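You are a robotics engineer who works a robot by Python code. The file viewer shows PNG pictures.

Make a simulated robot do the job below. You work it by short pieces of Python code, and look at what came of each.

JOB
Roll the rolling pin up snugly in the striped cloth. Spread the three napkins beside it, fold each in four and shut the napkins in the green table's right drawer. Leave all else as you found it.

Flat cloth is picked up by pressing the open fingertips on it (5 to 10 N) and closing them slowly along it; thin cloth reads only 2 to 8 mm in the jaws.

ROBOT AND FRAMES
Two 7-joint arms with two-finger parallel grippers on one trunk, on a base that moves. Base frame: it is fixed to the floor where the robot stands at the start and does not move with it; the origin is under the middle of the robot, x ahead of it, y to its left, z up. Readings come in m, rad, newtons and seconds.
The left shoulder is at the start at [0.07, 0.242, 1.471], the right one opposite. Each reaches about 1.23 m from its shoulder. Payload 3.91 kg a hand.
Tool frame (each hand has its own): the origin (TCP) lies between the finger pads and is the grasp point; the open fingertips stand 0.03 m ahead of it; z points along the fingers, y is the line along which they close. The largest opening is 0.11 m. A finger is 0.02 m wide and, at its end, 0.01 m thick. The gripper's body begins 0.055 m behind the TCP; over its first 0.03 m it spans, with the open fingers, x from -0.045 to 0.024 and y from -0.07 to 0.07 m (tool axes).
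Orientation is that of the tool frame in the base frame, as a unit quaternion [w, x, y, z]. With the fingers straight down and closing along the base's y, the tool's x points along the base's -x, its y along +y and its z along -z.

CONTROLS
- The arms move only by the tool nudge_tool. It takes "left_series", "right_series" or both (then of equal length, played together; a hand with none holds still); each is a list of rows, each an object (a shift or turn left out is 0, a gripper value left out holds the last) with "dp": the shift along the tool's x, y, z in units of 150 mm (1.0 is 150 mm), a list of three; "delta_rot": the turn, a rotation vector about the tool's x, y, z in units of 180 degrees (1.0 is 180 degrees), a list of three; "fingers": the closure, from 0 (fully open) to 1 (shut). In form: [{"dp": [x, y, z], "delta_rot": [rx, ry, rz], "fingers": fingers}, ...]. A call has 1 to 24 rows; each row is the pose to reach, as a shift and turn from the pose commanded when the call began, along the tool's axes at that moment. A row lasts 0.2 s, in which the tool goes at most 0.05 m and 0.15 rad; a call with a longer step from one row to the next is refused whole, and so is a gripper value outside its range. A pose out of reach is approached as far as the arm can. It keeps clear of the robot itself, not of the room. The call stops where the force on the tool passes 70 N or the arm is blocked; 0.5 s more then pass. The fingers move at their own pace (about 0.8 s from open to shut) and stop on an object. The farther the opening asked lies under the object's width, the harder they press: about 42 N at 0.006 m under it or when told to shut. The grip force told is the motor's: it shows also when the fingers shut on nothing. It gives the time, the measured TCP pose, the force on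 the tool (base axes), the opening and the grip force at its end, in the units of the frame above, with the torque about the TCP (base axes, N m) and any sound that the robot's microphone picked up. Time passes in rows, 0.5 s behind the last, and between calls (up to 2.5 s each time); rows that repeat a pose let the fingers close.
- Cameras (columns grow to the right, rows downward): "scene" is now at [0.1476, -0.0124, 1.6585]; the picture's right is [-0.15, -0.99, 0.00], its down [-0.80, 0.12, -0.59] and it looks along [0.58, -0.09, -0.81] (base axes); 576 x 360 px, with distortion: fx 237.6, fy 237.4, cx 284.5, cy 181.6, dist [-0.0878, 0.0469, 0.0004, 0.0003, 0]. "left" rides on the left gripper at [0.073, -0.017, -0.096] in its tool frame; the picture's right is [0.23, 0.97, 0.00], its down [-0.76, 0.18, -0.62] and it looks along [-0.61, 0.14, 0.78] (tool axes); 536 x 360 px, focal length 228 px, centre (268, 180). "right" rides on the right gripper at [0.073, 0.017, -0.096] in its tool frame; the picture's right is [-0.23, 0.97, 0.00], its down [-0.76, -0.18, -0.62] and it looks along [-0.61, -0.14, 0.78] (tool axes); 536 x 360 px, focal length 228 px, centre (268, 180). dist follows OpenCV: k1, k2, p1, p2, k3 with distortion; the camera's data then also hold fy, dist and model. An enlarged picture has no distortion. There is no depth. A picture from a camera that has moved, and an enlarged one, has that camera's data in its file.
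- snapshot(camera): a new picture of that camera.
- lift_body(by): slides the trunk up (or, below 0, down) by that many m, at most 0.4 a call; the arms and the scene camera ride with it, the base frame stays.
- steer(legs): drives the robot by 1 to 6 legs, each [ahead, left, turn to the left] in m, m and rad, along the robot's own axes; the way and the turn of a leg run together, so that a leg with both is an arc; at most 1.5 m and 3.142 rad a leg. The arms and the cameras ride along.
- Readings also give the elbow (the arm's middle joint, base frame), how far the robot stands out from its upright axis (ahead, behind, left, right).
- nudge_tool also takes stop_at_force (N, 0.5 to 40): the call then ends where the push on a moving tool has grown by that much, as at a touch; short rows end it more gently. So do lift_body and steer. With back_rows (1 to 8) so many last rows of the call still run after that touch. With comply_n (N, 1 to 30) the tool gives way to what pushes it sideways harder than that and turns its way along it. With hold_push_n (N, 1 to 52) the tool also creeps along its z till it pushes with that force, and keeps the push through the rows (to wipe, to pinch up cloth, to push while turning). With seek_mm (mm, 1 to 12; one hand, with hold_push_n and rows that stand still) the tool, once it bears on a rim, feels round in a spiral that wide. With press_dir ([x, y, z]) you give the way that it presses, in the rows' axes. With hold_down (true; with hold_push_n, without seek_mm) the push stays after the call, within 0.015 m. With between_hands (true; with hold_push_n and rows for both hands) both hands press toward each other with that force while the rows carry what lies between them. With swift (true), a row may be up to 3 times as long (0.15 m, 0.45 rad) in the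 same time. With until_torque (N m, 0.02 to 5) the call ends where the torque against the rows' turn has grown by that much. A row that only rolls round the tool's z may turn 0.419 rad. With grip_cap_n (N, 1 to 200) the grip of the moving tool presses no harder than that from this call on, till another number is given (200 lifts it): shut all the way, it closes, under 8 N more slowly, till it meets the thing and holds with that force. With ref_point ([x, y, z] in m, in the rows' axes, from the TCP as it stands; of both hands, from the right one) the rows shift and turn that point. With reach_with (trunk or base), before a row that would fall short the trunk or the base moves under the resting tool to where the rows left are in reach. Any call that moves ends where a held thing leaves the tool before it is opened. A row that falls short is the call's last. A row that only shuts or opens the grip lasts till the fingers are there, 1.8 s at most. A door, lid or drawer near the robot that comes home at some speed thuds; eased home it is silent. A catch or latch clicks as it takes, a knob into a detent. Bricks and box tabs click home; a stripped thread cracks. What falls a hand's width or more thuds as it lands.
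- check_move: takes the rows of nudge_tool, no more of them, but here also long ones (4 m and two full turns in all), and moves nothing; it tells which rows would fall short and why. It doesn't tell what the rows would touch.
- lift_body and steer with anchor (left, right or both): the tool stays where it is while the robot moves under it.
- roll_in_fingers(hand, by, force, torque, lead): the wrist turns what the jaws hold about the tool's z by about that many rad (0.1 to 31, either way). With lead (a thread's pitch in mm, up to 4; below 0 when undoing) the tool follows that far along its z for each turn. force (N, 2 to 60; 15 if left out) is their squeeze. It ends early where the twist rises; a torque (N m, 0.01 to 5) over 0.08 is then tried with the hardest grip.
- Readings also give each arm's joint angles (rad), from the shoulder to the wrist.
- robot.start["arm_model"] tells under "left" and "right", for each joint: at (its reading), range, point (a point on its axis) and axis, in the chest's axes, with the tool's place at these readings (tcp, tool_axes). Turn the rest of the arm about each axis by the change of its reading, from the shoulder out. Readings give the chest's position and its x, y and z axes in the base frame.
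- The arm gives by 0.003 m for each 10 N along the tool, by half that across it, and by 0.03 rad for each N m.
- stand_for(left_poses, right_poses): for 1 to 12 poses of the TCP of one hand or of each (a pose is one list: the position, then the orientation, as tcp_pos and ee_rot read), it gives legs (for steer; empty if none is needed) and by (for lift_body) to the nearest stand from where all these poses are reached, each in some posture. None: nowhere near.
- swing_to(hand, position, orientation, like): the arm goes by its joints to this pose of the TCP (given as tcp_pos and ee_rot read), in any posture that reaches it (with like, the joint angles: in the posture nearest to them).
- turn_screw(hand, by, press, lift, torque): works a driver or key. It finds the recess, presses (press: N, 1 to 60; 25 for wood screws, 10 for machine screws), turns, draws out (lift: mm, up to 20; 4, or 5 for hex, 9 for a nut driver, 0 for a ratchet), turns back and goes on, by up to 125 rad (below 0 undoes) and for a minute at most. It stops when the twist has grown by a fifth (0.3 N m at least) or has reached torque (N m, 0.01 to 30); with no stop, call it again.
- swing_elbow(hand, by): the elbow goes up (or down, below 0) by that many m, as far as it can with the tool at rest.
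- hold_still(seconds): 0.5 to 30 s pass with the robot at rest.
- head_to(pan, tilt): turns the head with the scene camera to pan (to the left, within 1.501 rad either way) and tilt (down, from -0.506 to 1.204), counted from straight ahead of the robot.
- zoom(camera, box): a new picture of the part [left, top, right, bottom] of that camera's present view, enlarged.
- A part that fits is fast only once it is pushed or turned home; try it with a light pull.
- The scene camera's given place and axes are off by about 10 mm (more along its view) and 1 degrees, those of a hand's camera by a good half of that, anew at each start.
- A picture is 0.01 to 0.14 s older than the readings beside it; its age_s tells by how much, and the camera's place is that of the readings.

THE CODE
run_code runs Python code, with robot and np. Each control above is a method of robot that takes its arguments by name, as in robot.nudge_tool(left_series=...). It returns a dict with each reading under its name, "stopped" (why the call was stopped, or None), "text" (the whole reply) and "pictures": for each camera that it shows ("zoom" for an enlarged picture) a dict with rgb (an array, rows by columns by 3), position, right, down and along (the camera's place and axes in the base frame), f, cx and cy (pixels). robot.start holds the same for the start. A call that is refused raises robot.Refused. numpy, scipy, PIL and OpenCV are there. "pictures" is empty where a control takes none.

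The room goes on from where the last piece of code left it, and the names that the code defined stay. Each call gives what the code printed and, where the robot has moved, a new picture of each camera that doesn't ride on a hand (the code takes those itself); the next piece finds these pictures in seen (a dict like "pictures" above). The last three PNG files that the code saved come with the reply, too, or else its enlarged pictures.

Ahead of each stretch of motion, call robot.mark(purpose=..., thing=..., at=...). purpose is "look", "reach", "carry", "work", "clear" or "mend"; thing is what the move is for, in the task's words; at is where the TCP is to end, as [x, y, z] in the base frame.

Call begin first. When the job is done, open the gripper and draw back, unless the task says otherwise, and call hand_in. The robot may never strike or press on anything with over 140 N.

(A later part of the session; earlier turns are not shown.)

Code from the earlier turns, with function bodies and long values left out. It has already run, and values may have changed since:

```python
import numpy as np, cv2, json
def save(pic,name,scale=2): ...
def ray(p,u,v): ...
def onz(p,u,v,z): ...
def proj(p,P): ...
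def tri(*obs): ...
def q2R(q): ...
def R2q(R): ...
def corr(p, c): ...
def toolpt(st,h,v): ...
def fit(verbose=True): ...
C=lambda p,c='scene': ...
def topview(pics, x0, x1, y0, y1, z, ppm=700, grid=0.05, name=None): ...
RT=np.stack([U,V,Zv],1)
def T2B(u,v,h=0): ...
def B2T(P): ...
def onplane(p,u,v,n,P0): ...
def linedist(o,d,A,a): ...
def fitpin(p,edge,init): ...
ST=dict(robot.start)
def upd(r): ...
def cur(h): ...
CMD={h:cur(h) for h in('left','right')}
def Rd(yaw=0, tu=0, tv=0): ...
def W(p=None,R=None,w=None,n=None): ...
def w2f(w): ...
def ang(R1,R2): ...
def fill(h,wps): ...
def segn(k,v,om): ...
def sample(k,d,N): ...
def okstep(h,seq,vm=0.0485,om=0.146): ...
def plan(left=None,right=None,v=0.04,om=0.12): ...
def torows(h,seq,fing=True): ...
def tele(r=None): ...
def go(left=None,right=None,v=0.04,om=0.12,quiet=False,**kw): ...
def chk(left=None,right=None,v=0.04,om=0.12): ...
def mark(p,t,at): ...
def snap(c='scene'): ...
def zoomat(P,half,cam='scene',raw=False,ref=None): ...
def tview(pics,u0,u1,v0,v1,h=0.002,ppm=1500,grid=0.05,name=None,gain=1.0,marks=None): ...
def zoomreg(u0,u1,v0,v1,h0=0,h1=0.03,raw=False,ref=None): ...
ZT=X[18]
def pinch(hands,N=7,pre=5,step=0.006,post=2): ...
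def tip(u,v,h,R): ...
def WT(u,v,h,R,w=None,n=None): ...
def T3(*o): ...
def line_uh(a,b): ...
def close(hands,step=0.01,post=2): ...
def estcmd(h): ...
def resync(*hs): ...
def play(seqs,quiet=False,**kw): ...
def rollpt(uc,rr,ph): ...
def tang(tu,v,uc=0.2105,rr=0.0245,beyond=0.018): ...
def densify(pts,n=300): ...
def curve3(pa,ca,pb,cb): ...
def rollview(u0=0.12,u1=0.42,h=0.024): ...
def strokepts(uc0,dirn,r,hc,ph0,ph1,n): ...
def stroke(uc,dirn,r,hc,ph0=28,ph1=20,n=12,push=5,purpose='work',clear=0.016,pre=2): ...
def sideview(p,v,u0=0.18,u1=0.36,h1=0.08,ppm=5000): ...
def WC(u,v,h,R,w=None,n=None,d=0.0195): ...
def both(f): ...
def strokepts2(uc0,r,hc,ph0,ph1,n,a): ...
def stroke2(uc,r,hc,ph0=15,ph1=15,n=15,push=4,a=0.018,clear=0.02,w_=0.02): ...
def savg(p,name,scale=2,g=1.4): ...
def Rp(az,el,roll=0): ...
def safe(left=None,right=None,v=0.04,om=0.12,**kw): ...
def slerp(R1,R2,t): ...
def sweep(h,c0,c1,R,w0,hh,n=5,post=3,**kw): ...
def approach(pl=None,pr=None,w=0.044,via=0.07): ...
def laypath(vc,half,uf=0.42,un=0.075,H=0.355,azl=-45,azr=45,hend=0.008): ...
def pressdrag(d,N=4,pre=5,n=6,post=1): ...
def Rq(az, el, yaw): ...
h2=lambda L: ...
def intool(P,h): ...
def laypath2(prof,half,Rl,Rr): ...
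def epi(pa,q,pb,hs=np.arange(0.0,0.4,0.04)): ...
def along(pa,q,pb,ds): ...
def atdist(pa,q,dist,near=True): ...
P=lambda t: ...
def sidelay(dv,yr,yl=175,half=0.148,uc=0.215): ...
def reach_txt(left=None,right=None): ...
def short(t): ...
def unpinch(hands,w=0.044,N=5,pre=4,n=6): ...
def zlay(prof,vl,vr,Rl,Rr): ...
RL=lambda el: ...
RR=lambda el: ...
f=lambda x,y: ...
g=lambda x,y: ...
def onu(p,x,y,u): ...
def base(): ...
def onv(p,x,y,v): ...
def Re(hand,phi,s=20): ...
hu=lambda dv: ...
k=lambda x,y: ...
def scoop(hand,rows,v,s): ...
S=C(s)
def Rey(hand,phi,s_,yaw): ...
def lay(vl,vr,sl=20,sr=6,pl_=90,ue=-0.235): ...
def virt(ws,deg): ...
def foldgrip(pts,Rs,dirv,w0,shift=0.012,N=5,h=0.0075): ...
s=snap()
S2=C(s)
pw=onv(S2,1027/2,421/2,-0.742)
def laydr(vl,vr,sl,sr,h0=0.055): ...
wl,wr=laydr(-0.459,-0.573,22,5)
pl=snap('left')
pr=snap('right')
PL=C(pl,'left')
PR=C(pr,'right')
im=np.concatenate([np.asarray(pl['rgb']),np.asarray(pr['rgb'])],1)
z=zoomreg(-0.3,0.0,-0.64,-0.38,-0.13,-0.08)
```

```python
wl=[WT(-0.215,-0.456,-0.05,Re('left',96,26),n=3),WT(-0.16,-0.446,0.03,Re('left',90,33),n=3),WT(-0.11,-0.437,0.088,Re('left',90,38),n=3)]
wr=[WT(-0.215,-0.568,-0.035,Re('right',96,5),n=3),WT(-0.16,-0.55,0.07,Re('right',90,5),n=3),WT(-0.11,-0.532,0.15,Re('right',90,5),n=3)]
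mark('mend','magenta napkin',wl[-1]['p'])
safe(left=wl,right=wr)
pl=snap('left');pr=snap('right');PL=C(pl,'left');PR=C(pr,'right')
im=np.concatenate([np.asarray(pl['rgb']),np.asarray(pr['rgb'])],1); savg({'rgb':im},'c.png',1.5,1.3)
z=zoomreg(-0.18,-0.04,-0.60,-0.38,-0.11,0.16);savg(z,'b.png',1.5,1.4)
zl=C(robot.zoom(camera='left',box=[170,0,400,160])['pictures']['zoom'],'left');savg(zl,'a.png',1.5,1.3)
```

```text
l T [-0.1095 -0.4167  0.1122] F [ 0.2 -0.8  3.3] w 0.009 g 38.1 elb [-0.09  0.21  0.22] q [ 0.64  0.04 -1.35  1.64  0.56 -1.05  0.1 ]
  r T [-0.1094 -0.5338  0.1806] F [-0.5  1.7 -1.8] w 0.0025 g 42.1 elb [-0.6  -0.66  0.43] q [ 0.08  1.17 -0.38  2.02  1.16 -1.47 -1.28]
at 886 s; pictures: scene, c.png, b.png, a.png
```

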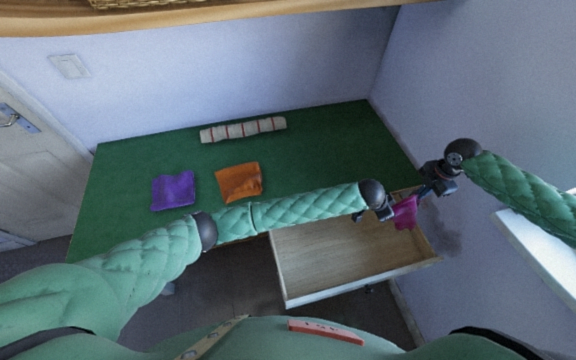

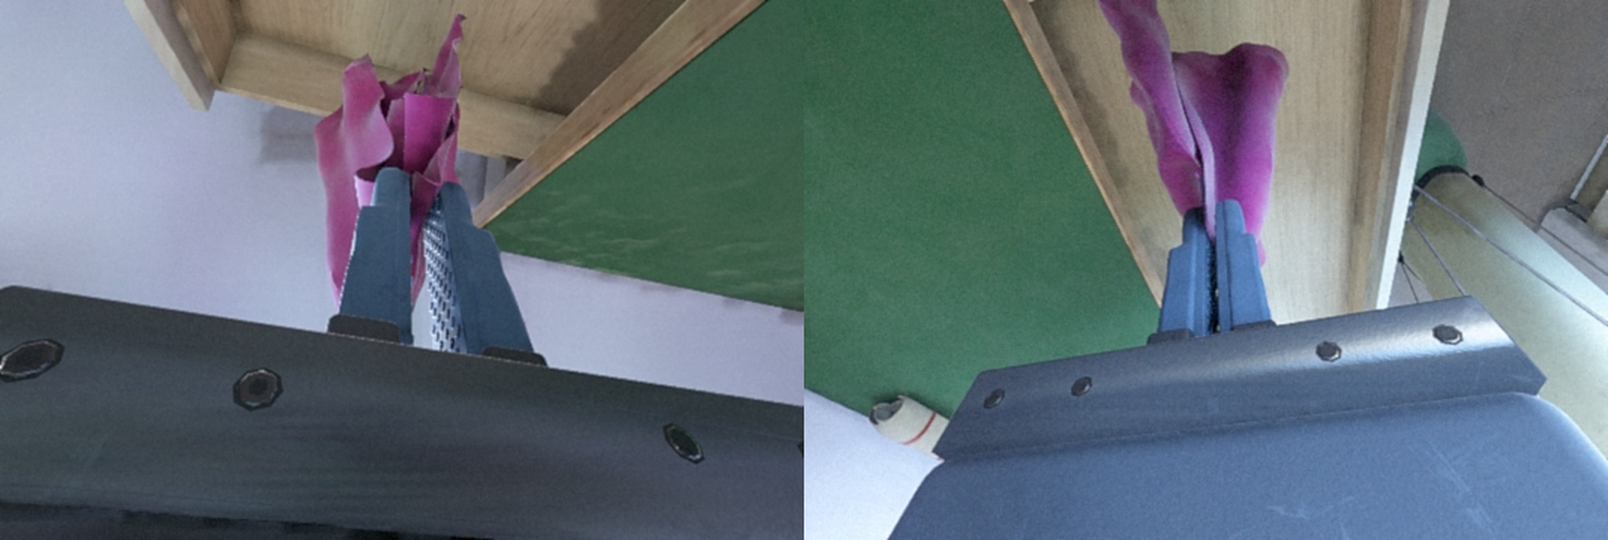

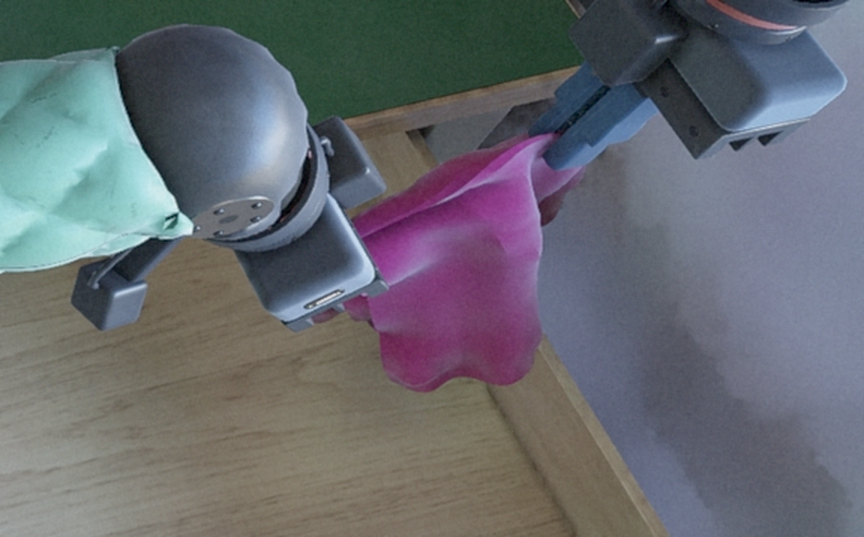

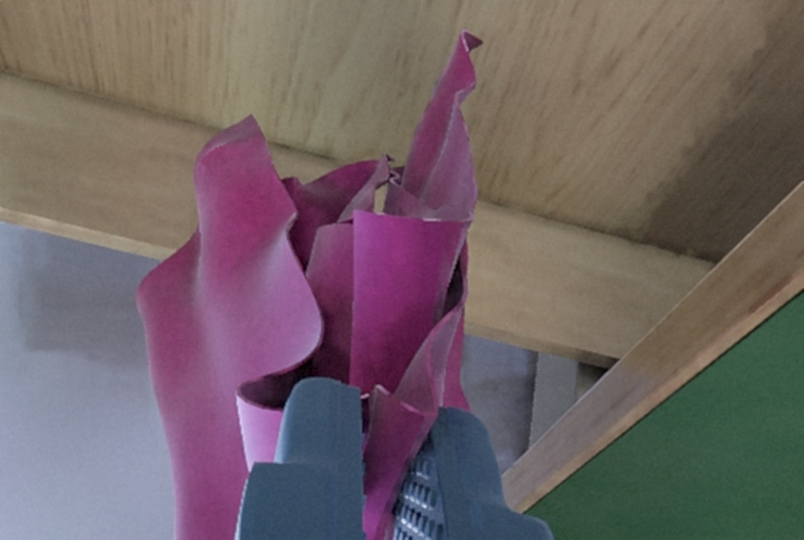

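```python
tr=B2T(toolpt(ST,'right',[0,0,0.03]));tl=B2T(toolpt(ST,'left',[0,0,0.03]));print(tl,tr)
for xy in((355,212),(468,222)):
    o,d=ray(zl,*f(*xy));o=B2T(o);d=RT.T@d;d/=np.linalg.norm(d)
    for t in np.arange(0.12,0.22,0.015):
        P=o+d*t;print(xy,round(t,3),np.round(P,3),'dist to right tip',round(np.linalg.norm(P-tr),3),'tool',intool(P,'left'))
zs=zoomreg(-0.14,-0.07,-0.48,-0.40,0.0,0.1);savg(zs,'b.png',1.5,1.4)
```

```text
[-0.1096 -0.4353  0.0886] [-0.1094 -0.5312  0.1507]
(355, 212) 0.12 [-0.121 -0.412  0.064] dist to right tip 0.148 tool [ 0.0332 -0.0118  0.0352]
(355, 212) 0.135 [-0.121 -0.424  0.054] dist to right tip 0.145 tool [ 0.0302 -0.0111  0.0499]
(355, 212) 0.15 [-0.12  -0.435  0.045] dist to right tip 0.143 tool [ 0.0272 -0.0104  0.0646]
(355, 212) 0.165 [-0.119 -0.447  0.035] dist to right tip 0.144 tool [ 0.0243 -0.0097  0.0792]
(355, 212) 0.18 [-0.119 -0.458  0.025] dist to right tip 0.146 tool [ 0.0213 -0.009   0.0939]
(355, 212) 0.195 [-0.118 -0.47   0.016] dist to right tip 0.149 tool [ 0.0183 -0.0083  0.1086]
(355, 212) 0.21 [-0.117 -0.481  0.006] dist to right tip 0.154 tool [ 0.0154 -0.0076  0.1233]
(468, 222) 0.12 [-0.106 -0.41   0.063] dist to right tip 0.15 tool [0.0358 0.0036 0.0339]
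(468, 222) 0.135 [-0.103 -0.421  0.054] dist to right tip 0.147 tool [0.0332 0.0063 0.0485]
(468, 222) 0.15 [-0.101 -0.432  0.044] dist to right tip 0.146 tool [0.0305 0.0089 0.063 ]
(468, 222) 0.165 [-0.098 -0.443  0.034] dist to right tip 0.147 tool [0.0279 0.0115 0.0775]
(468, 222) 0.18 [-0.095 -0.454  0.024] dist to right tip 0.149 tool [0.0253 0.0142 0.0921]
(468, 222) 0.195 [-0.093 -0.465  0.014] dist to right tip 0.152 tool [0.0226 0.0168 0.1066]
(468, 222) 0.21 [-0.09  -0.476  0.005] dist to right tip 0.157 tool [0.02   0.0194 0.1211]
at 886 s; pictures: b.png
```

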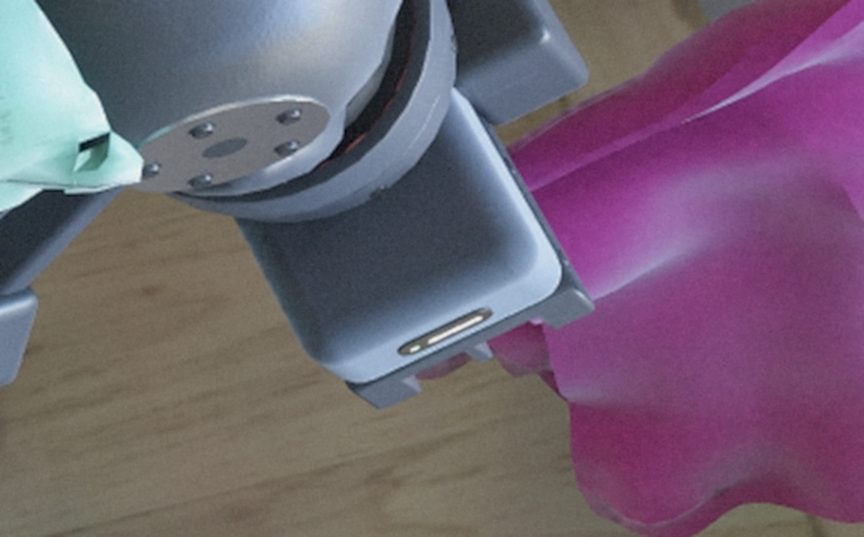

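```python
p0,R0=CMD['left']
mark('mend','magenta napkin',p0+R0@np.array([0.016,0,0.012]))
go(left=[W(p0+R0@np.array([0.002,0,0.003]),R0,w=0.03,n=2),W(p0+R0@np.array([0.016,0,0.012]),R0,w=0.056,n=3),W(n=2)])
pl=snap('left');pr=snap('right');PL=C(pl,'left');PR=C(pr,'right')
im=np.concatenate([np.asarray(pl['rgb']),np.asarray(pr['rgb'])],1); savg({'rgb':im},'c.png',1.5,1.3)
z=zoomreg(-0.18,-0.04,-0.60,-0.38,-0.11,0.16);savg(z,'b.png',1.5,1.4)
zl=C(robot.zoom(camera='left',box=[170,40,400,200])['pictures']['zoom'],'left');savg(zl,'a.png',1.5,1.3)
```

```text
l T [-0.1096 -0.4116  0.0921] F [0.  0.7 1.9] w 0.0558 g 0.1 elb [-0.1   0.21  0.22] q [ 0.62  0.05 -1.36  1.62  0.56 -1.02  0.09]
  r T [-0.1092 -0.5343  0.1813] F [ 0.1  0.2 -0.1] w 0.0025 g 41.7 elb [-0.6  -0.66  0.43] q [ 0.08  1.17 -0.38  2.01  1.16 -1.47 -1.28]
at 888 s; pictures: scene, c.png, b.png, a.png
```

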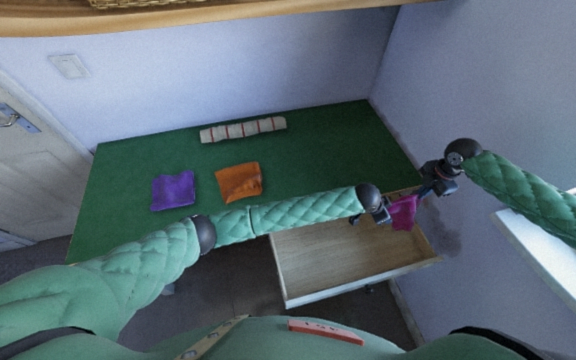

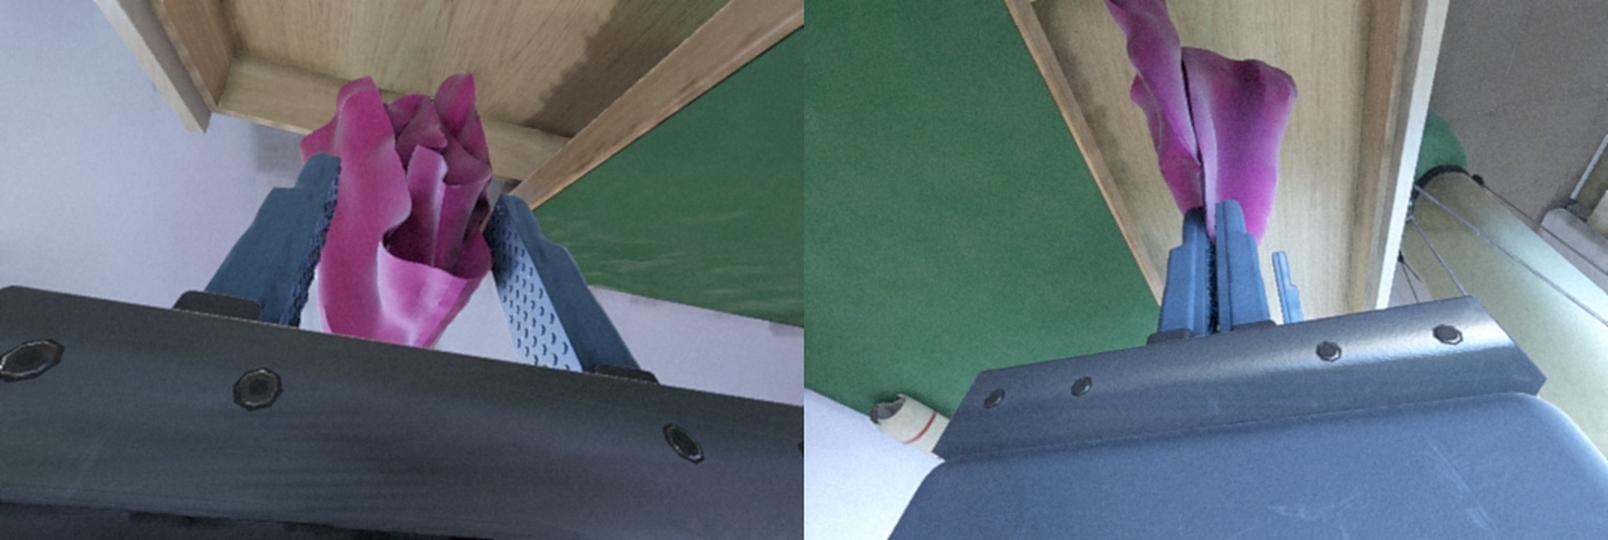

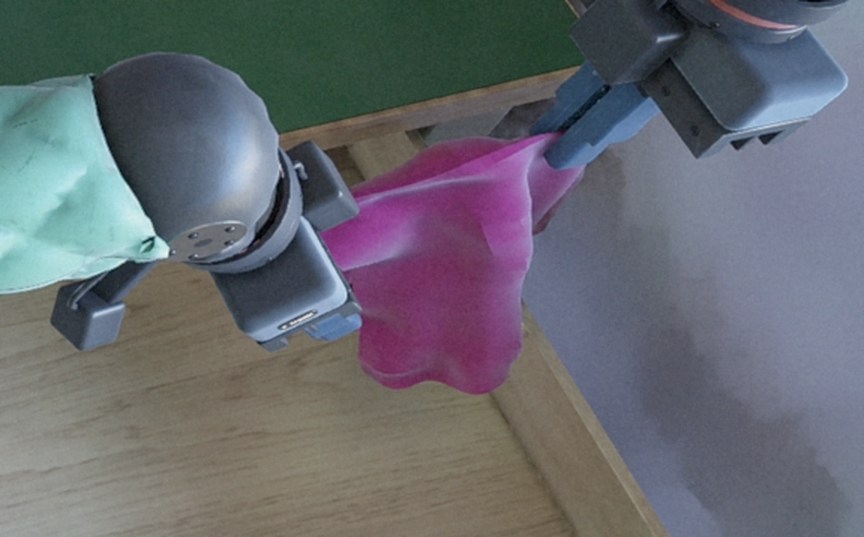

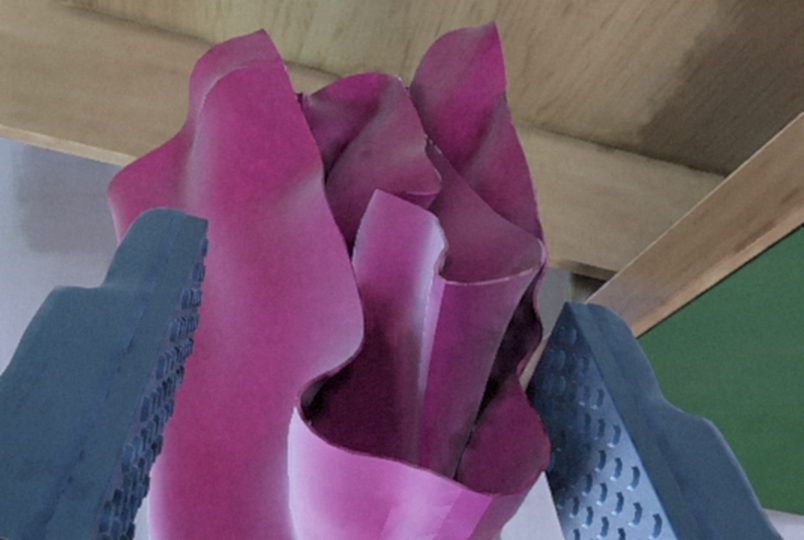

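```python
def cross2(A,Bq,o,d):
    A=np.array(A);e=np.array(Bq)-A
    M=np.array([[e[1],-d[1]],[e[2],-d[2]]]);s_,t=np.linalg.solve(M,(o-A)[1:]);return np.round(o+d*t,3),round(t,3)
for xy,A,Bq in(((443,280),(-0.121,-0.412,0.064),(-0.117,-0.481,0.006)),((542,262),(-0.106,-0.41,0.063),(-0.09,-0.476,0.005))):
    o,d=ray(zl,*f(*xy));o=B2T(o);d=RT.T@d;d/=np.linalg.norm(d)
    P,t=cross2(A,Bq,o,d);print(P,t,intool(P,'left'))
for nm,xy in(('inner',(490,282)),('outer apex',(480,493)),('inner lobe',(378,190))):
    o,d=ray(zl,*f(*xy));o=B2T(o);d=RT.T@d;d/=np.linalg.norm(d)
    print(nm,[(round(t,3),intool(o+d*t,'left').tolist(),round(float(np.linalg.norm(o+d*t-tr)),3)) for t in(0.12,0.14,0.16,0.18,0.2)])
```

```text
[-0.108 -0.395  0.078] 0.093 [0.0218 0.0016 0.0008]
[-0.092 -0.407  0.065] 0.114 [0.0203 0.0177 0.0184]
inner [(0.12, [0.013, 0.0137, 0.0242], 0.144), (0.14, [0.0057, 0.0189, 0.0421], 0.138), (0.16, [-0.0017, 0.0241, 0.0599], 0.135), (0.18, [-0.009, 0.0293, 0.0778], 0.135), (0.2, [-0.0163, 0.0346, 0.0957], 0.137)]
outer apex [(0.12, [-0.0132, 0.0191, 0.0072], 0.12), (0.14, [-0.0249, 0.0253, 0.0222], 0.108), (0.16, [-0.0366, 0.0314, 0.0372], 0.099), (0.18, [-0.0483, 0.0376, 0.0522], 0.094), (0.2, [-0.06, 0.0437, 0.0673], 0.092)]
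inner lobe [(0.12, [0.0202, -0.0053, 0.0306], 0.151), (0.14, [0.014, -0.0033, 0.0495], 0.146), (0.16, [0.0079, -0.0012, 0.0685], 0.144), (0.18, [0.0018, 0.0009, 0.0874], 0.145), (0.2, [-0.0043, 0.0029, 0.1063], 0.149)]
at 888 s; pictures: none, as the robot has not moved
```

```python
zl_prev=zl
p0,R0=CMD['left']
mark('mend','magenta napkin',p0+R0@np.array([-0.006,0.008,0.018]))
go(left=[W(p0+R0@np.array([-0.002,0.007,0.004]),R0,w=0.072,n=2),W(p0+R0@np.array([-0.006,0.008,0.018]),R0,n=2),W(n=1)])
zl=C(robot.zoom(camera='left',box=[150,40,410,220])['pictures']['zoom'],'left');savg(zl,'a.png',1.5,1.3)
```

```text
l T [-0.1018 -0.4275  0.0818] F [0.  0.9 1.9] w 0.0709 g 0.1 elb [-0.1   0.2   0.22] q [ 0.63  0.03 -1.36  1.57  0.56 -1.    0.07]
  r T [-0.1093 -0.5341  0.1815] F [ 0.1  0.1 -0.2] w 0.0025 g 42.7 elb [-0.6  -0.66  0.43] q [ 0.08  1.17 -0.38  2.02  1.16 -1.47 -1.27]
at 889 s; pictures: scene, a.png
```

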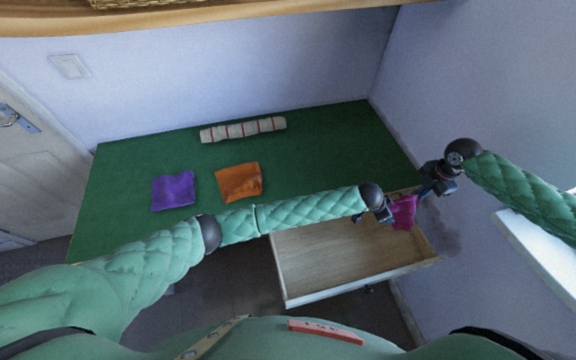

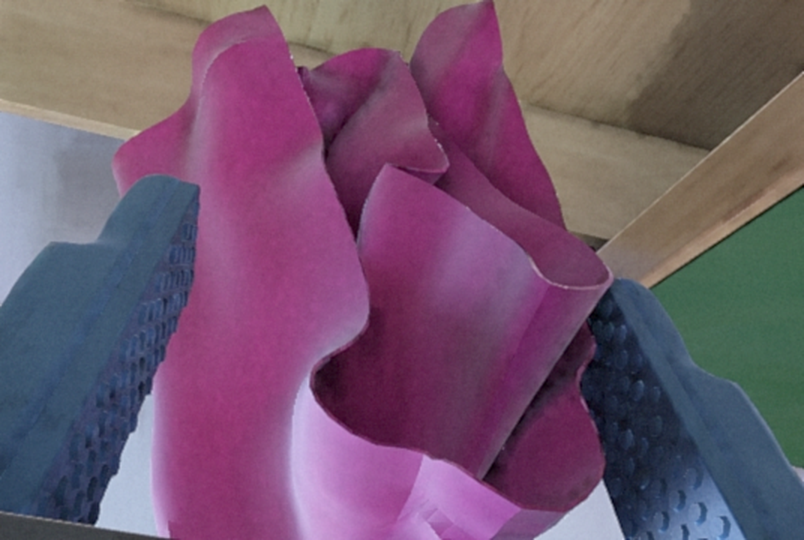

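```python
p0,R0=CMD['left']
mark('mend','magenta napkin',p0+R0@np.array([0.003,0.0,0.008]))
go(left=[W(p0+R0@np.array([0.002,0.0,0.008]),R0,w=0.06,n=2),W(p0+R0@np.array([0.003,-0.002,0.008]),R0,w=0.0,n=5),W(n=3)])
tl=B2T(toolpt(ST,'left',[0,0,0.03]));print(tl,tr,np.linalg.norm(tl-tr))
zl=C(robot.zoom(camera='left',box=[150,0,410,200])['pictures']['zoom'],'left');savg(zl,'a.png',1.5,1.3)
```

```text
l T [-0.1029 -0.4305  0.0738] F [0.1 1.  1.8] w 0.0029 g 30.0 elb [-0.1   0.19  0.22] q [ 0.62  0.02 -1.36  1.55  0.57 -0.99  0.07]
  r T [-0.1092 -0.5342  0.1814] F [ 0.2  0.1 -0.2] w 0.0025 g 41.9 elb [-0.6  -0.66  0.43] q [ 0.08  1.17 -0.38  2.02  1.16 -1.47 -1.28]
[-0.103  -0.449   0.0501] [-0.1094 -0.5312  0.1507] 0.13009276285271643
at 893 s; pictures: scene, a.png
```

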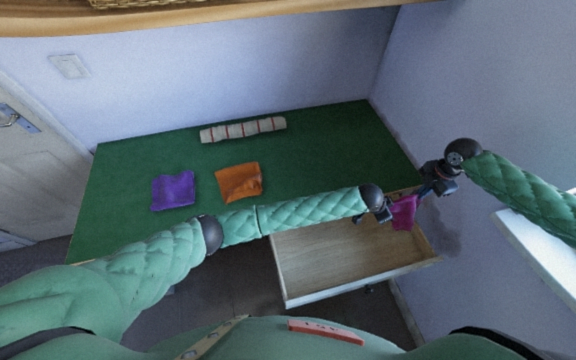

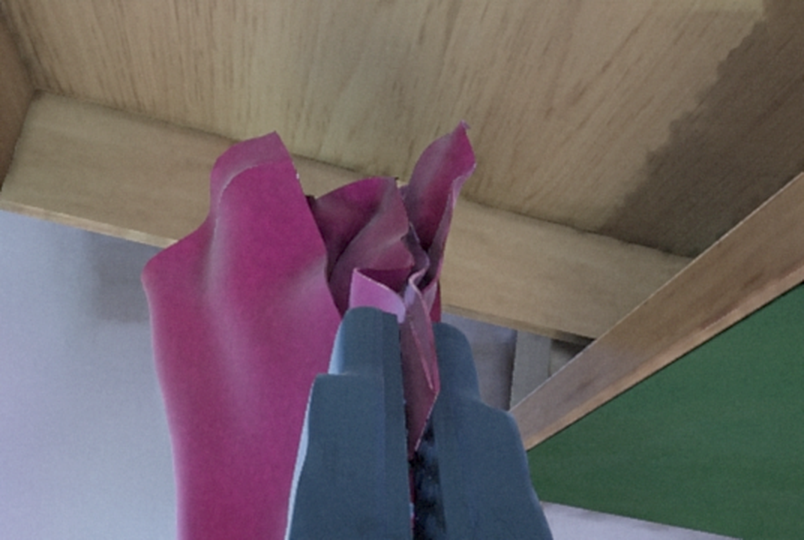

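```python
wl=[WT(-0.08,-0.432,0.07,Re('left',90,26),n=3),WT(-0.055,-0.434,0.08,Re('left',90,14),n=3)]
wr=[WT(-0.083,-0.548,0.125,Re('right',90,5),n=3),WT(-0.055,-0.561,0.095,Re('right',90,6),n=3)]
mark('mend','magenta napkin',wl[-1]['p'])
safe(left=wl,right=wr)
pl=snap('left');pr=snap('right');PL=C(pl,'left');PR=C(pr,'right')
im=np.concatenate([np.asarray(pl['rgb']),np.asarray(pr['rgb'])],1); savg({'rgb':im},'c.png',1.5,1.3)
z=zoomreg(-0.12,0.0,-0.62,-0.38,-0.11,0.11);savg(z,'b.png',1.5,1.4)
```

```text
l T [-0.0543 -0.4279  0.1092] F [ 0.2 -1.5  0.4] w 0.0029 g 30.6 elb [-0.05  0.13  0.28] q [ 0.8  -0.08 -1.38  1.43  0.74 -1.42  0.08]
  r T [-0.0542 -0.5632  0.1248] F [0.2 2.9 1.2] w 0.0025 g 42.4 elb [-0.55 -0.64  0.38] q [ 0.19  1.04 -0.45  1.82  1.11 -1.48 -1.4 ]
at 895 s; pictures: scene, c.png, b.png
```

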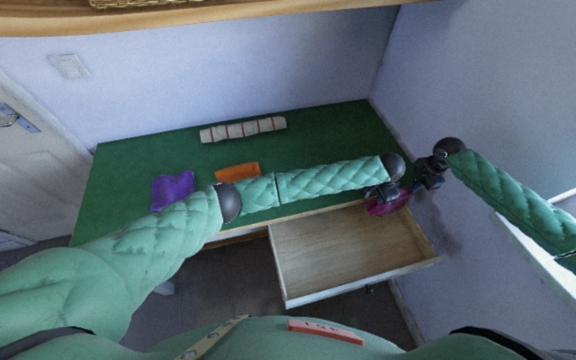

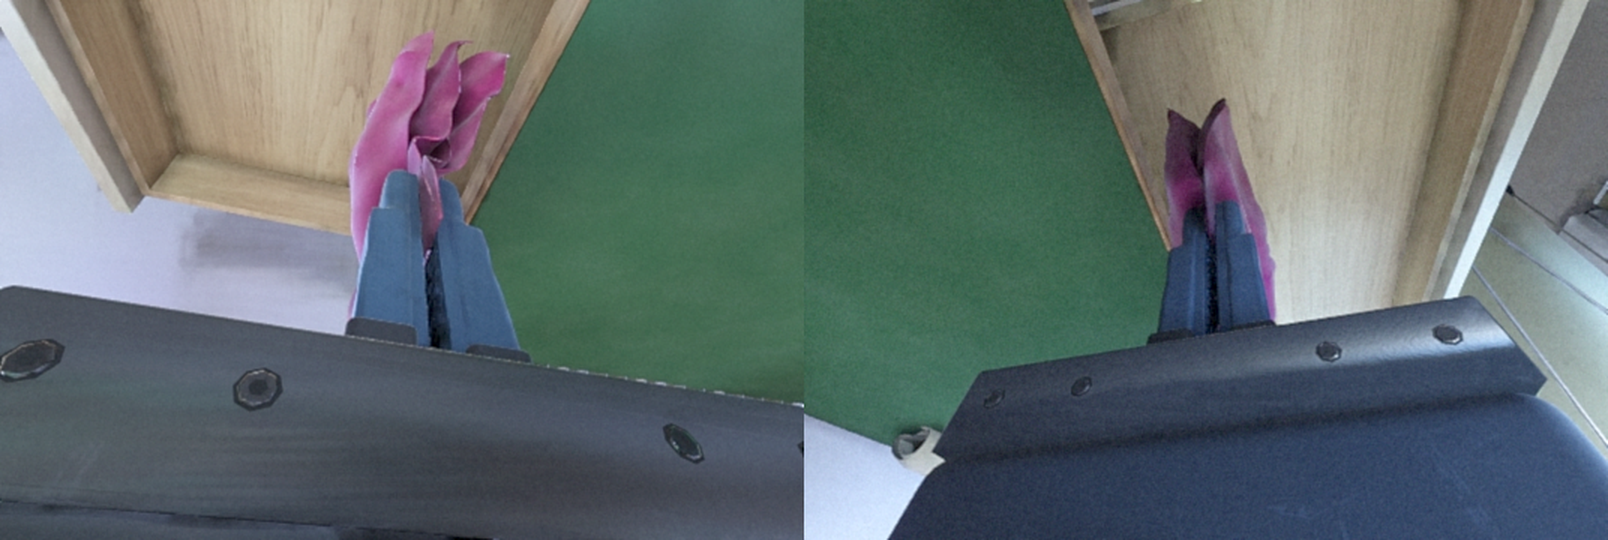

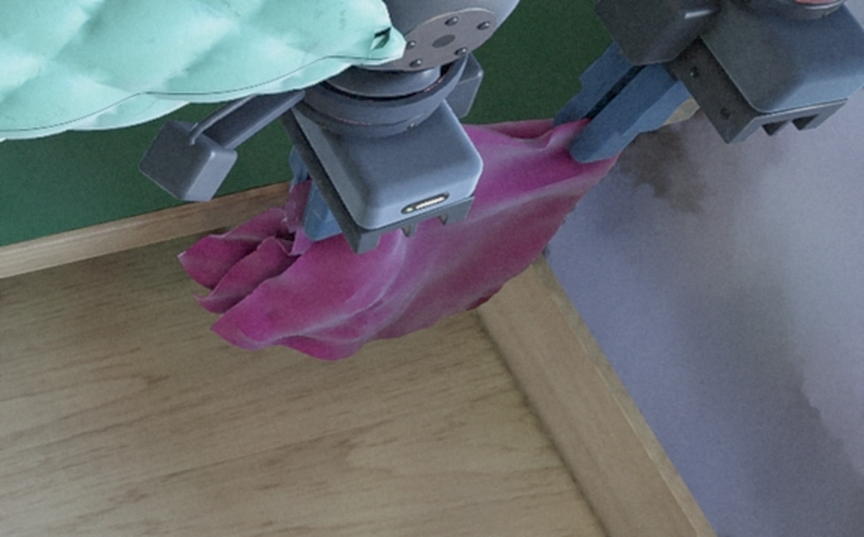

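```python
for a,b in(((212,328),(432,33)),((195,298),(469,42)),((179,257),(507,55))): print(T3((z,*f(*a)),(PL,*f(*b))))
print('right',T3((z,*f(470,309)),(PR,*g(1224,99))))
def laydr2(vl,vr,sl,sr,prof,dl=0.0):
    return [WT(u,vl,h-dl*(1-t),Re('left',p,sl+6*t),n=n) for u,h,p,t,n in prof],[WT(u,vr,h,Re('right',p,sr),n=n) for u,h,p,t,n in prof]
prof=[(-0.045,0.07,90,0,2),(-0.066,0.036,90,0.1,2),(-0.14,-0.035,93,0.4,4),(-0.21,-0.091,99,0.85,3),(-0.236,-0.115,102,1,2)]
wl,wr=laydr2(-0.441,-0.565,14,6,prof,0.014)
chk(wl,wr)
```

```text
(array([-0.0562, -0.4141, -0.022 ]), [0.0, 0.0])
(array([-0.0365, -0.4153, -0.0271]), [0.0005, 0.0005])
(array([-0.0176, -0.4128, -0.0171]), [0.0001, 0.0001])
right (array([-0.0682, -0.5608, -0.048 ]), [0.0005, 0.0005])
13 rows; every row is in reach
at 896 s; pictures: scene
```

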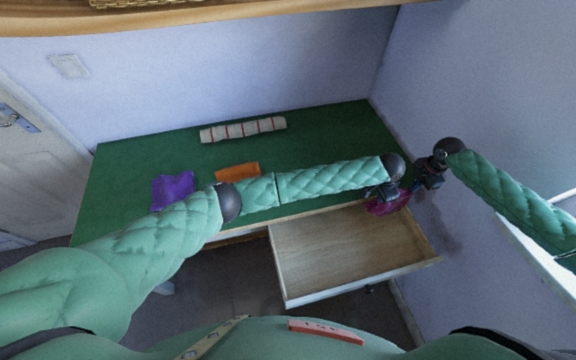

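```python
Rp_=[(-0.047,0.045,2),(-0.063,0.012,2),(-0.125,-0.045,3),(-0.19,-0.094,3),(-0.222,-0.115,2)]
Lp_=[(-0.047,0.007,90),(-0.061,-0.026,90),(-0.108,-0.077,85),(-0.158,-0.107,78),(-0.183,-0.117,75)]
wl=[WT(u,-0.455,h,Re('left',p,16),n=r_[2]) for (u,h,p),r_ in zip(Lp_,Rp_)]
wr=[WT(u,-0.573,h,Re('right',90,6),n=n) for u,h,n in Rp_]
mark('carry','magenta napkin',wr[-1]['p'])
safe(left=wl,right=wr)
pl=snap('left');pr=snap('right');PL=C(pl,'left');PR=C(pr,'right')
im=np.concatenate([np.asarray(pl['rgb']),np.asarray(pr['rgb'])],1); savg({'rgb':im},'c.png',1.5,1.3)
z=zoomreg(-0.3,0.0,-0.64,-0.38,-0.13,-0.08);savg(z,'b.png',1.5,1.5)
```

```text
l T [-0.1913 -0.448  -0.0893] F [-0.7 -2.1  0.1] w 0.0029 g 30.7 elb [-0.17  0.09  0.21] q [ 0.58 -0.2  -1.63  1.2   0.26 -1.17  0.26]
  r T [-0.2226 -0.5753 -0.0848] F [1.1 3.1 1.6] w 0.0025 g 41.8 elb [-0.65 -0.62  0.37] q [-0.16  1.05 -0.47  1.69  1.01 -1.06 -1.5 ]
at 899 s; pictures: scene, c.png, b.png
```

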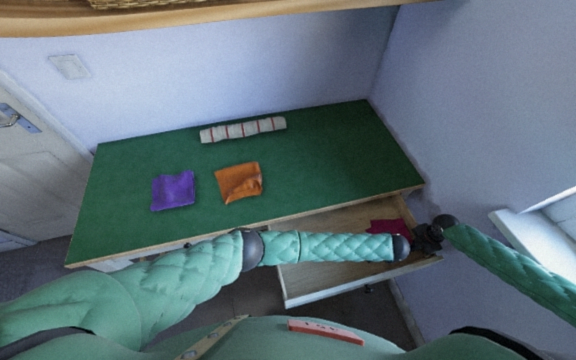

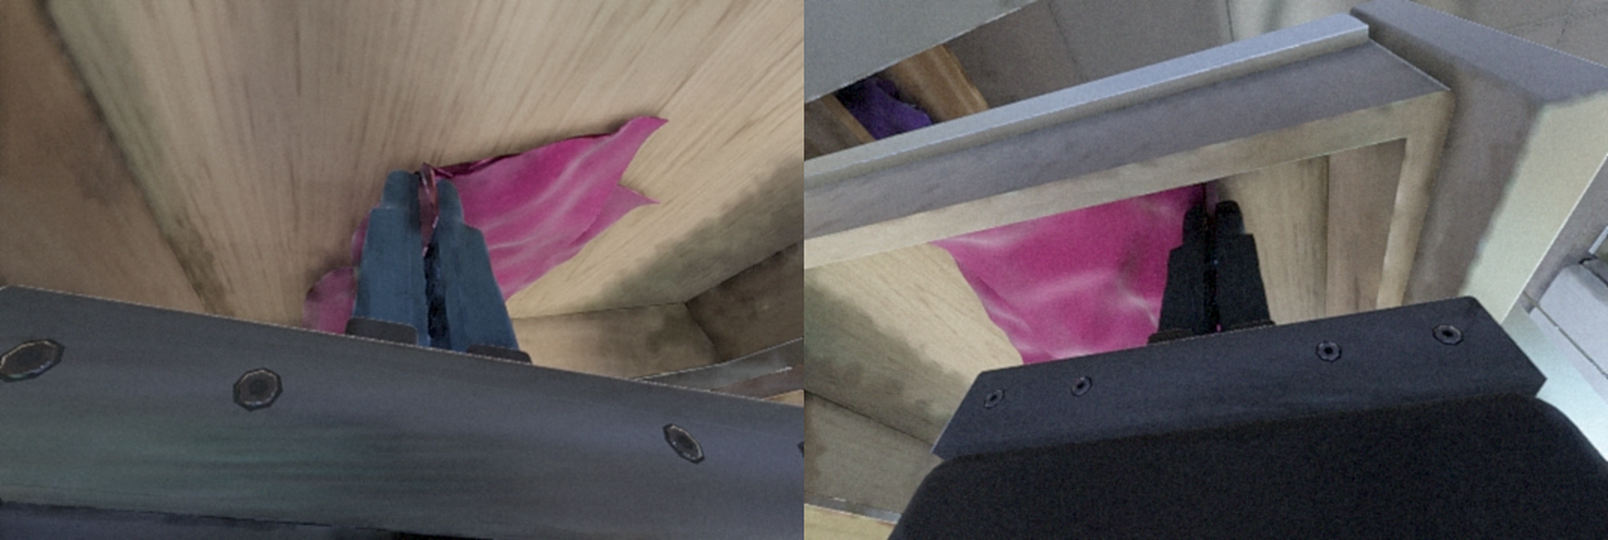

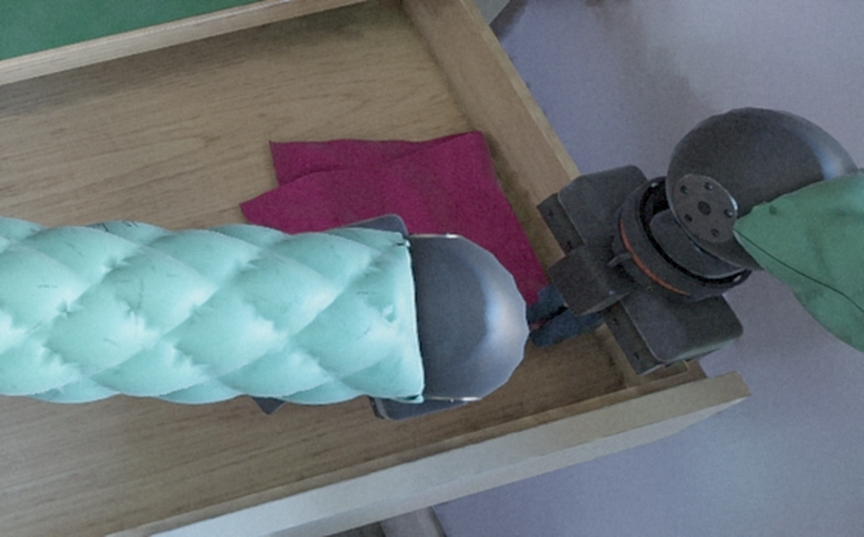

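```python
z=zoomreg(0.08,0.34,-0.07,0.21,0,0.03)
tview([z],0.08,0.34,-0.07,0.21,h=0.01,ppm=3000,grid=0.02,name='a.png',gain=1.3)
z2=zoomreg(0.12,0.36,0.22,0.47,0,0.03)
tview([z2],0.12,0.36,0.22,0.47,h=0.01,ppm=3000,grid=0.02,name='b.png',gain=1.4)
```

```text
at 899 s; pictures: a.png, b.png
```

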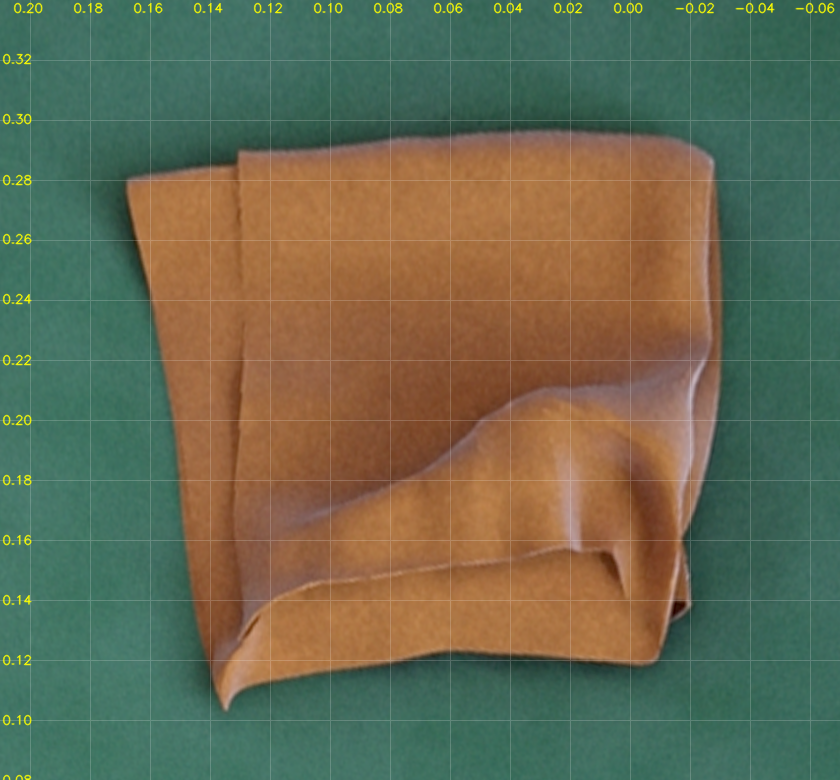

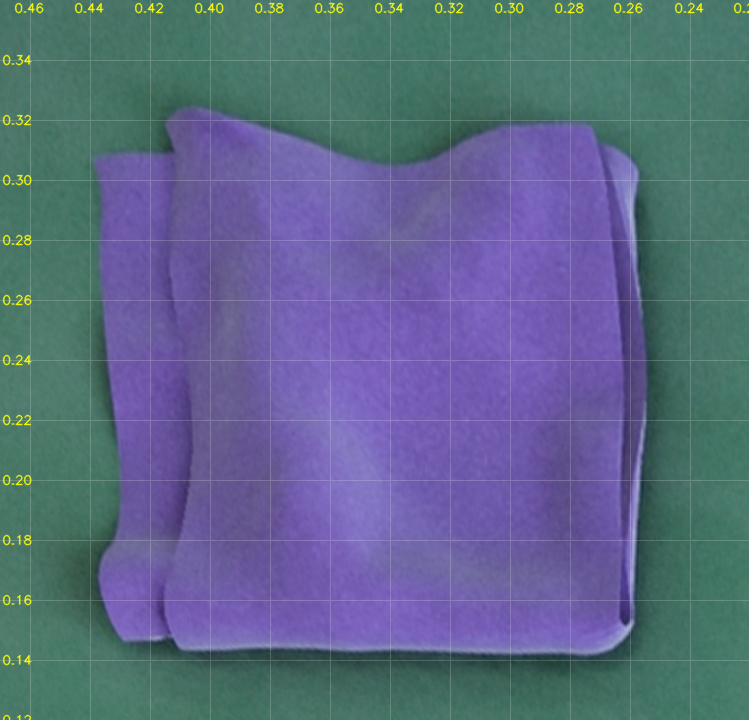

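```python
RLg=Re('left',90,7);RRg=Re('right',90,7)
wl=[WT(-0.183,-0.456,-0.117,Re('left',76,16),w=0.02,n=3),WT(-0.205,-0.454,-0.088,Re('left',87,16),w=0.026,n=2),WT(-0.20,-0.44,-0.02,Re('left',90,16),w=0.03,n=2),WT(-0.08,-0.25,0.10,Re('left',90,14),w=0.034,n=7),WT(0.22,0.11,0.11,Re('left',90,8),n=12),WT(0.272,0.146,0.045,RLg,n=3)]
wr=[WT(-0.221,-0.572,-0.115,Re('right',90,6),w=0.02,n=3),WT(-0.226,-0.571,-0.088,Re('right',92,6),w=0.024,n=2),WT(-0.215,-0.56,-0.02,Re('right',92,6),w=0.03,n=2),WT(-0.085,-0.40,0.10,Re('right',90,7),w=0.042,n=7),WT(0.225,-0.045,0.11,RRg,n=12),WT(0.280,-0.008,0.045,RRg,n=3)]
mark('clear','magenta napkin',wr[2]['p'])
sq=plan(wl,wr,0.04,0.12);print(len(sq['left']))
t=reach_txt(wl,wr);print(t)
assert 'every row is in reach' in t
play({h:s_[:7] for h,s_ in sq.items()},quiet=True)
mark('reach','orange napkin',wr[-1]['p'])
play({h:s_[7:] for h,s_ in sq.items()})
pl=snap('left');pr=snap('right');PL=C(pl,'left');PR=C(pr,'right')
im=np.concatenate([np.asarray(pl['rgb']),np.asarray(pr['rgb'])],1); savg({'rgb':im},'c.png',1.5,1.3)
tview([PL],0.21,0.34,0.08,0.21,h=0.008,ppm=4000,grid=0.02,name='a.png',gain=1.2,marks=[(0.272,0.146)])
z=zoomreg(-0.3,0.0,-0.64,-0.38,-0.13,-0.08);savg(z,'b.png',1.5,1.6)
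```

```text
31
every row is in reach
  l T [0.2737 0.1498 0.0743] F [0.3 0.9 1.8] w 0.0335 g 0.1 elb [-0.02  0.57  0.38] q [ 0.8   0.78 -1.19  1.6   1.1  -1.28 -0.58]
  r T [ 0.2805 -0.0117  0.0734] F [ 0.2 -0.1  0. ] w 0.0403 g 0.1 elb [-0.17 -0.27  0.26] q [ 0.71  0.07 -0.89  1.23  0.68 -1.59 -1.03]
at 907 s; pictures: scene, c.png, a.png, b.png
```

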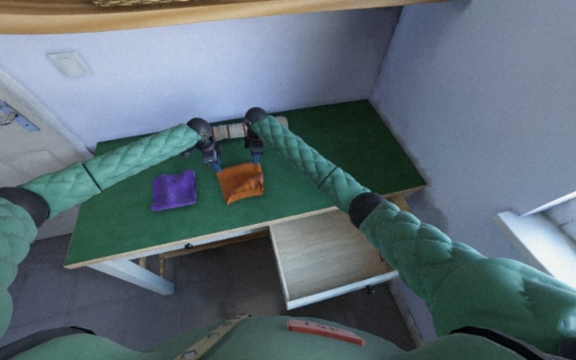

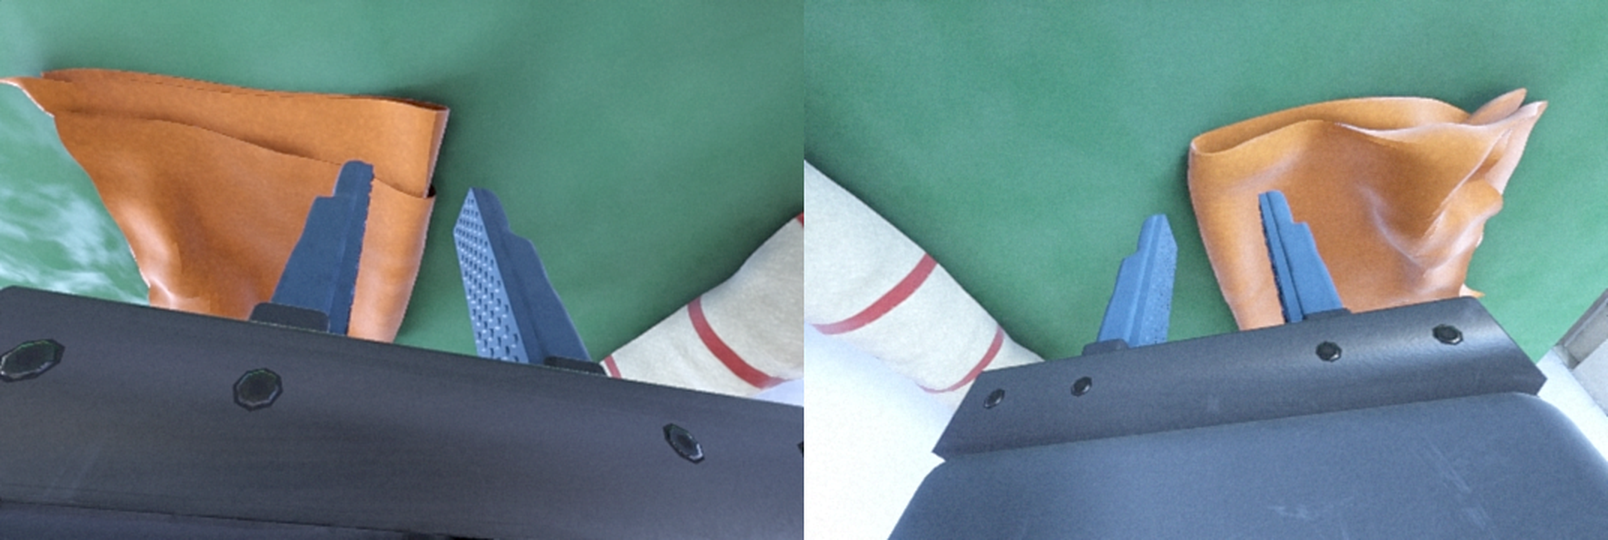

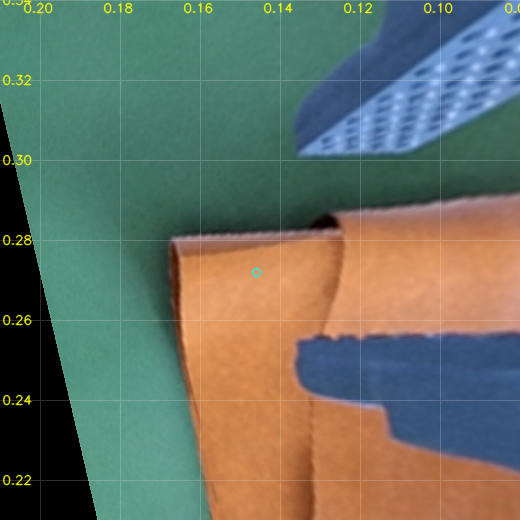

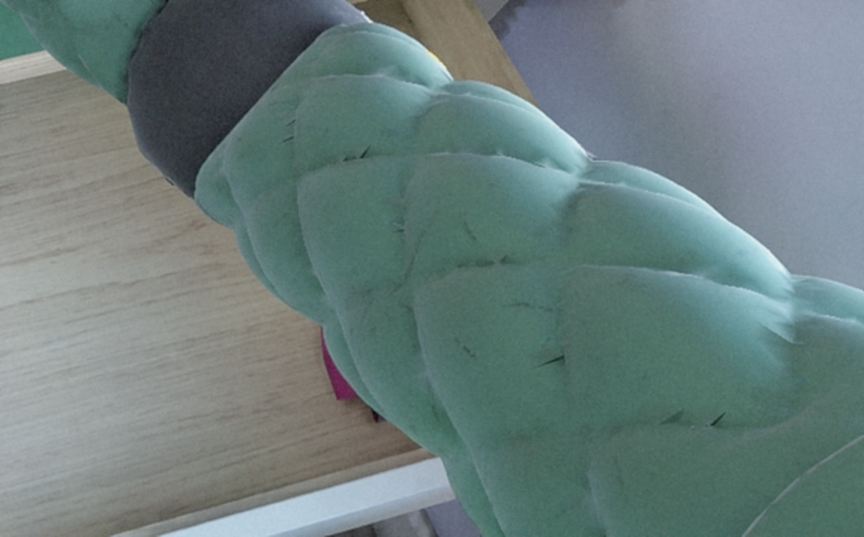

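```python
mark('reach','orange napkin',tip(0.276,-0.008,0.006,RRg))
foldgrip({'left':(0.268,0.147),'right':(0.282,-0.007)},{'left':RLg,'right':RRg},(-1,0),0.040,shift=0.006,N=5,h=0.006)
tl=B2T(toolpt(ST,'left',[0,0,0.03]));tr=B2T(toolpt(ST,'right',[0,0,0.03]));print(tl,tr)
mark('carry','orange napkin',tip(0.26,-0.007,0.06,RRg))
go(left=[WT(tl[0]-0.014,tl[1]-0.001,0.06,RLg,n=3)],right=[WT(tr[0]-0.014,tr[1]+0.001,0.06,RRg,n=3)])
pl=snap('left');pr=snap('right');PL=C(pl,'left');PR=C(pr,'right')
im=np.concatenate([np.asarray(pl['rgb']),np.asarray(pr['rgb'])],1); savg({'rgb':im},'c.png',1.5,1.2)
z=zoomreg(0.08,0.34,-0.07,0.21,0,0.06);savg(z,'b.png',1.5,1.2)
```

```text
l T [0.263  0.15   0.0334] F [0.4 0.7 2.2] w 0.0065 g 0.1 elb [-0.03  0.56  0.36] q [ 0.76  0.76 -1.2   1.56  1.07 -1.24 -0.59]
  r T [ 0.2781 -0.0102  0.034 ] F [ 0.4 -0.4  0.8] w 0.005 g 0.3 elb [-0.18 -0.27  0.25] q [ 0.69  0.06 -0.91  1.17  0.66 -1.53 -1.05]
  STOPPED: stopped in row 9 (right hand): the held thing left the tool; the commanded pose is now the measured one
[0.2629 0.1462 0.0036] [ 0.2781 -0.0068  0.0042]
  l T [0.2491 0.1491 0.0907] F [0.5 0.5 1.6] w 0.0018 g 42.1 elb [-0.03  0.58  0.38] q [ 0.78  0.81 -1.18  1.68  1.09 -1.32 -0.52]
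  r T [ 0.2633 -0.0101  0.0895] F [ 0.1 -0.1 -0.5] w 0.0025 g 42.2 elb [-0.18 -0.28  0.25] q [ 0.69  0.1  -0.89  1.31  0.68 -1.63 -1.  ]
at 914 s; pictures: scene, c.png, b.png
```

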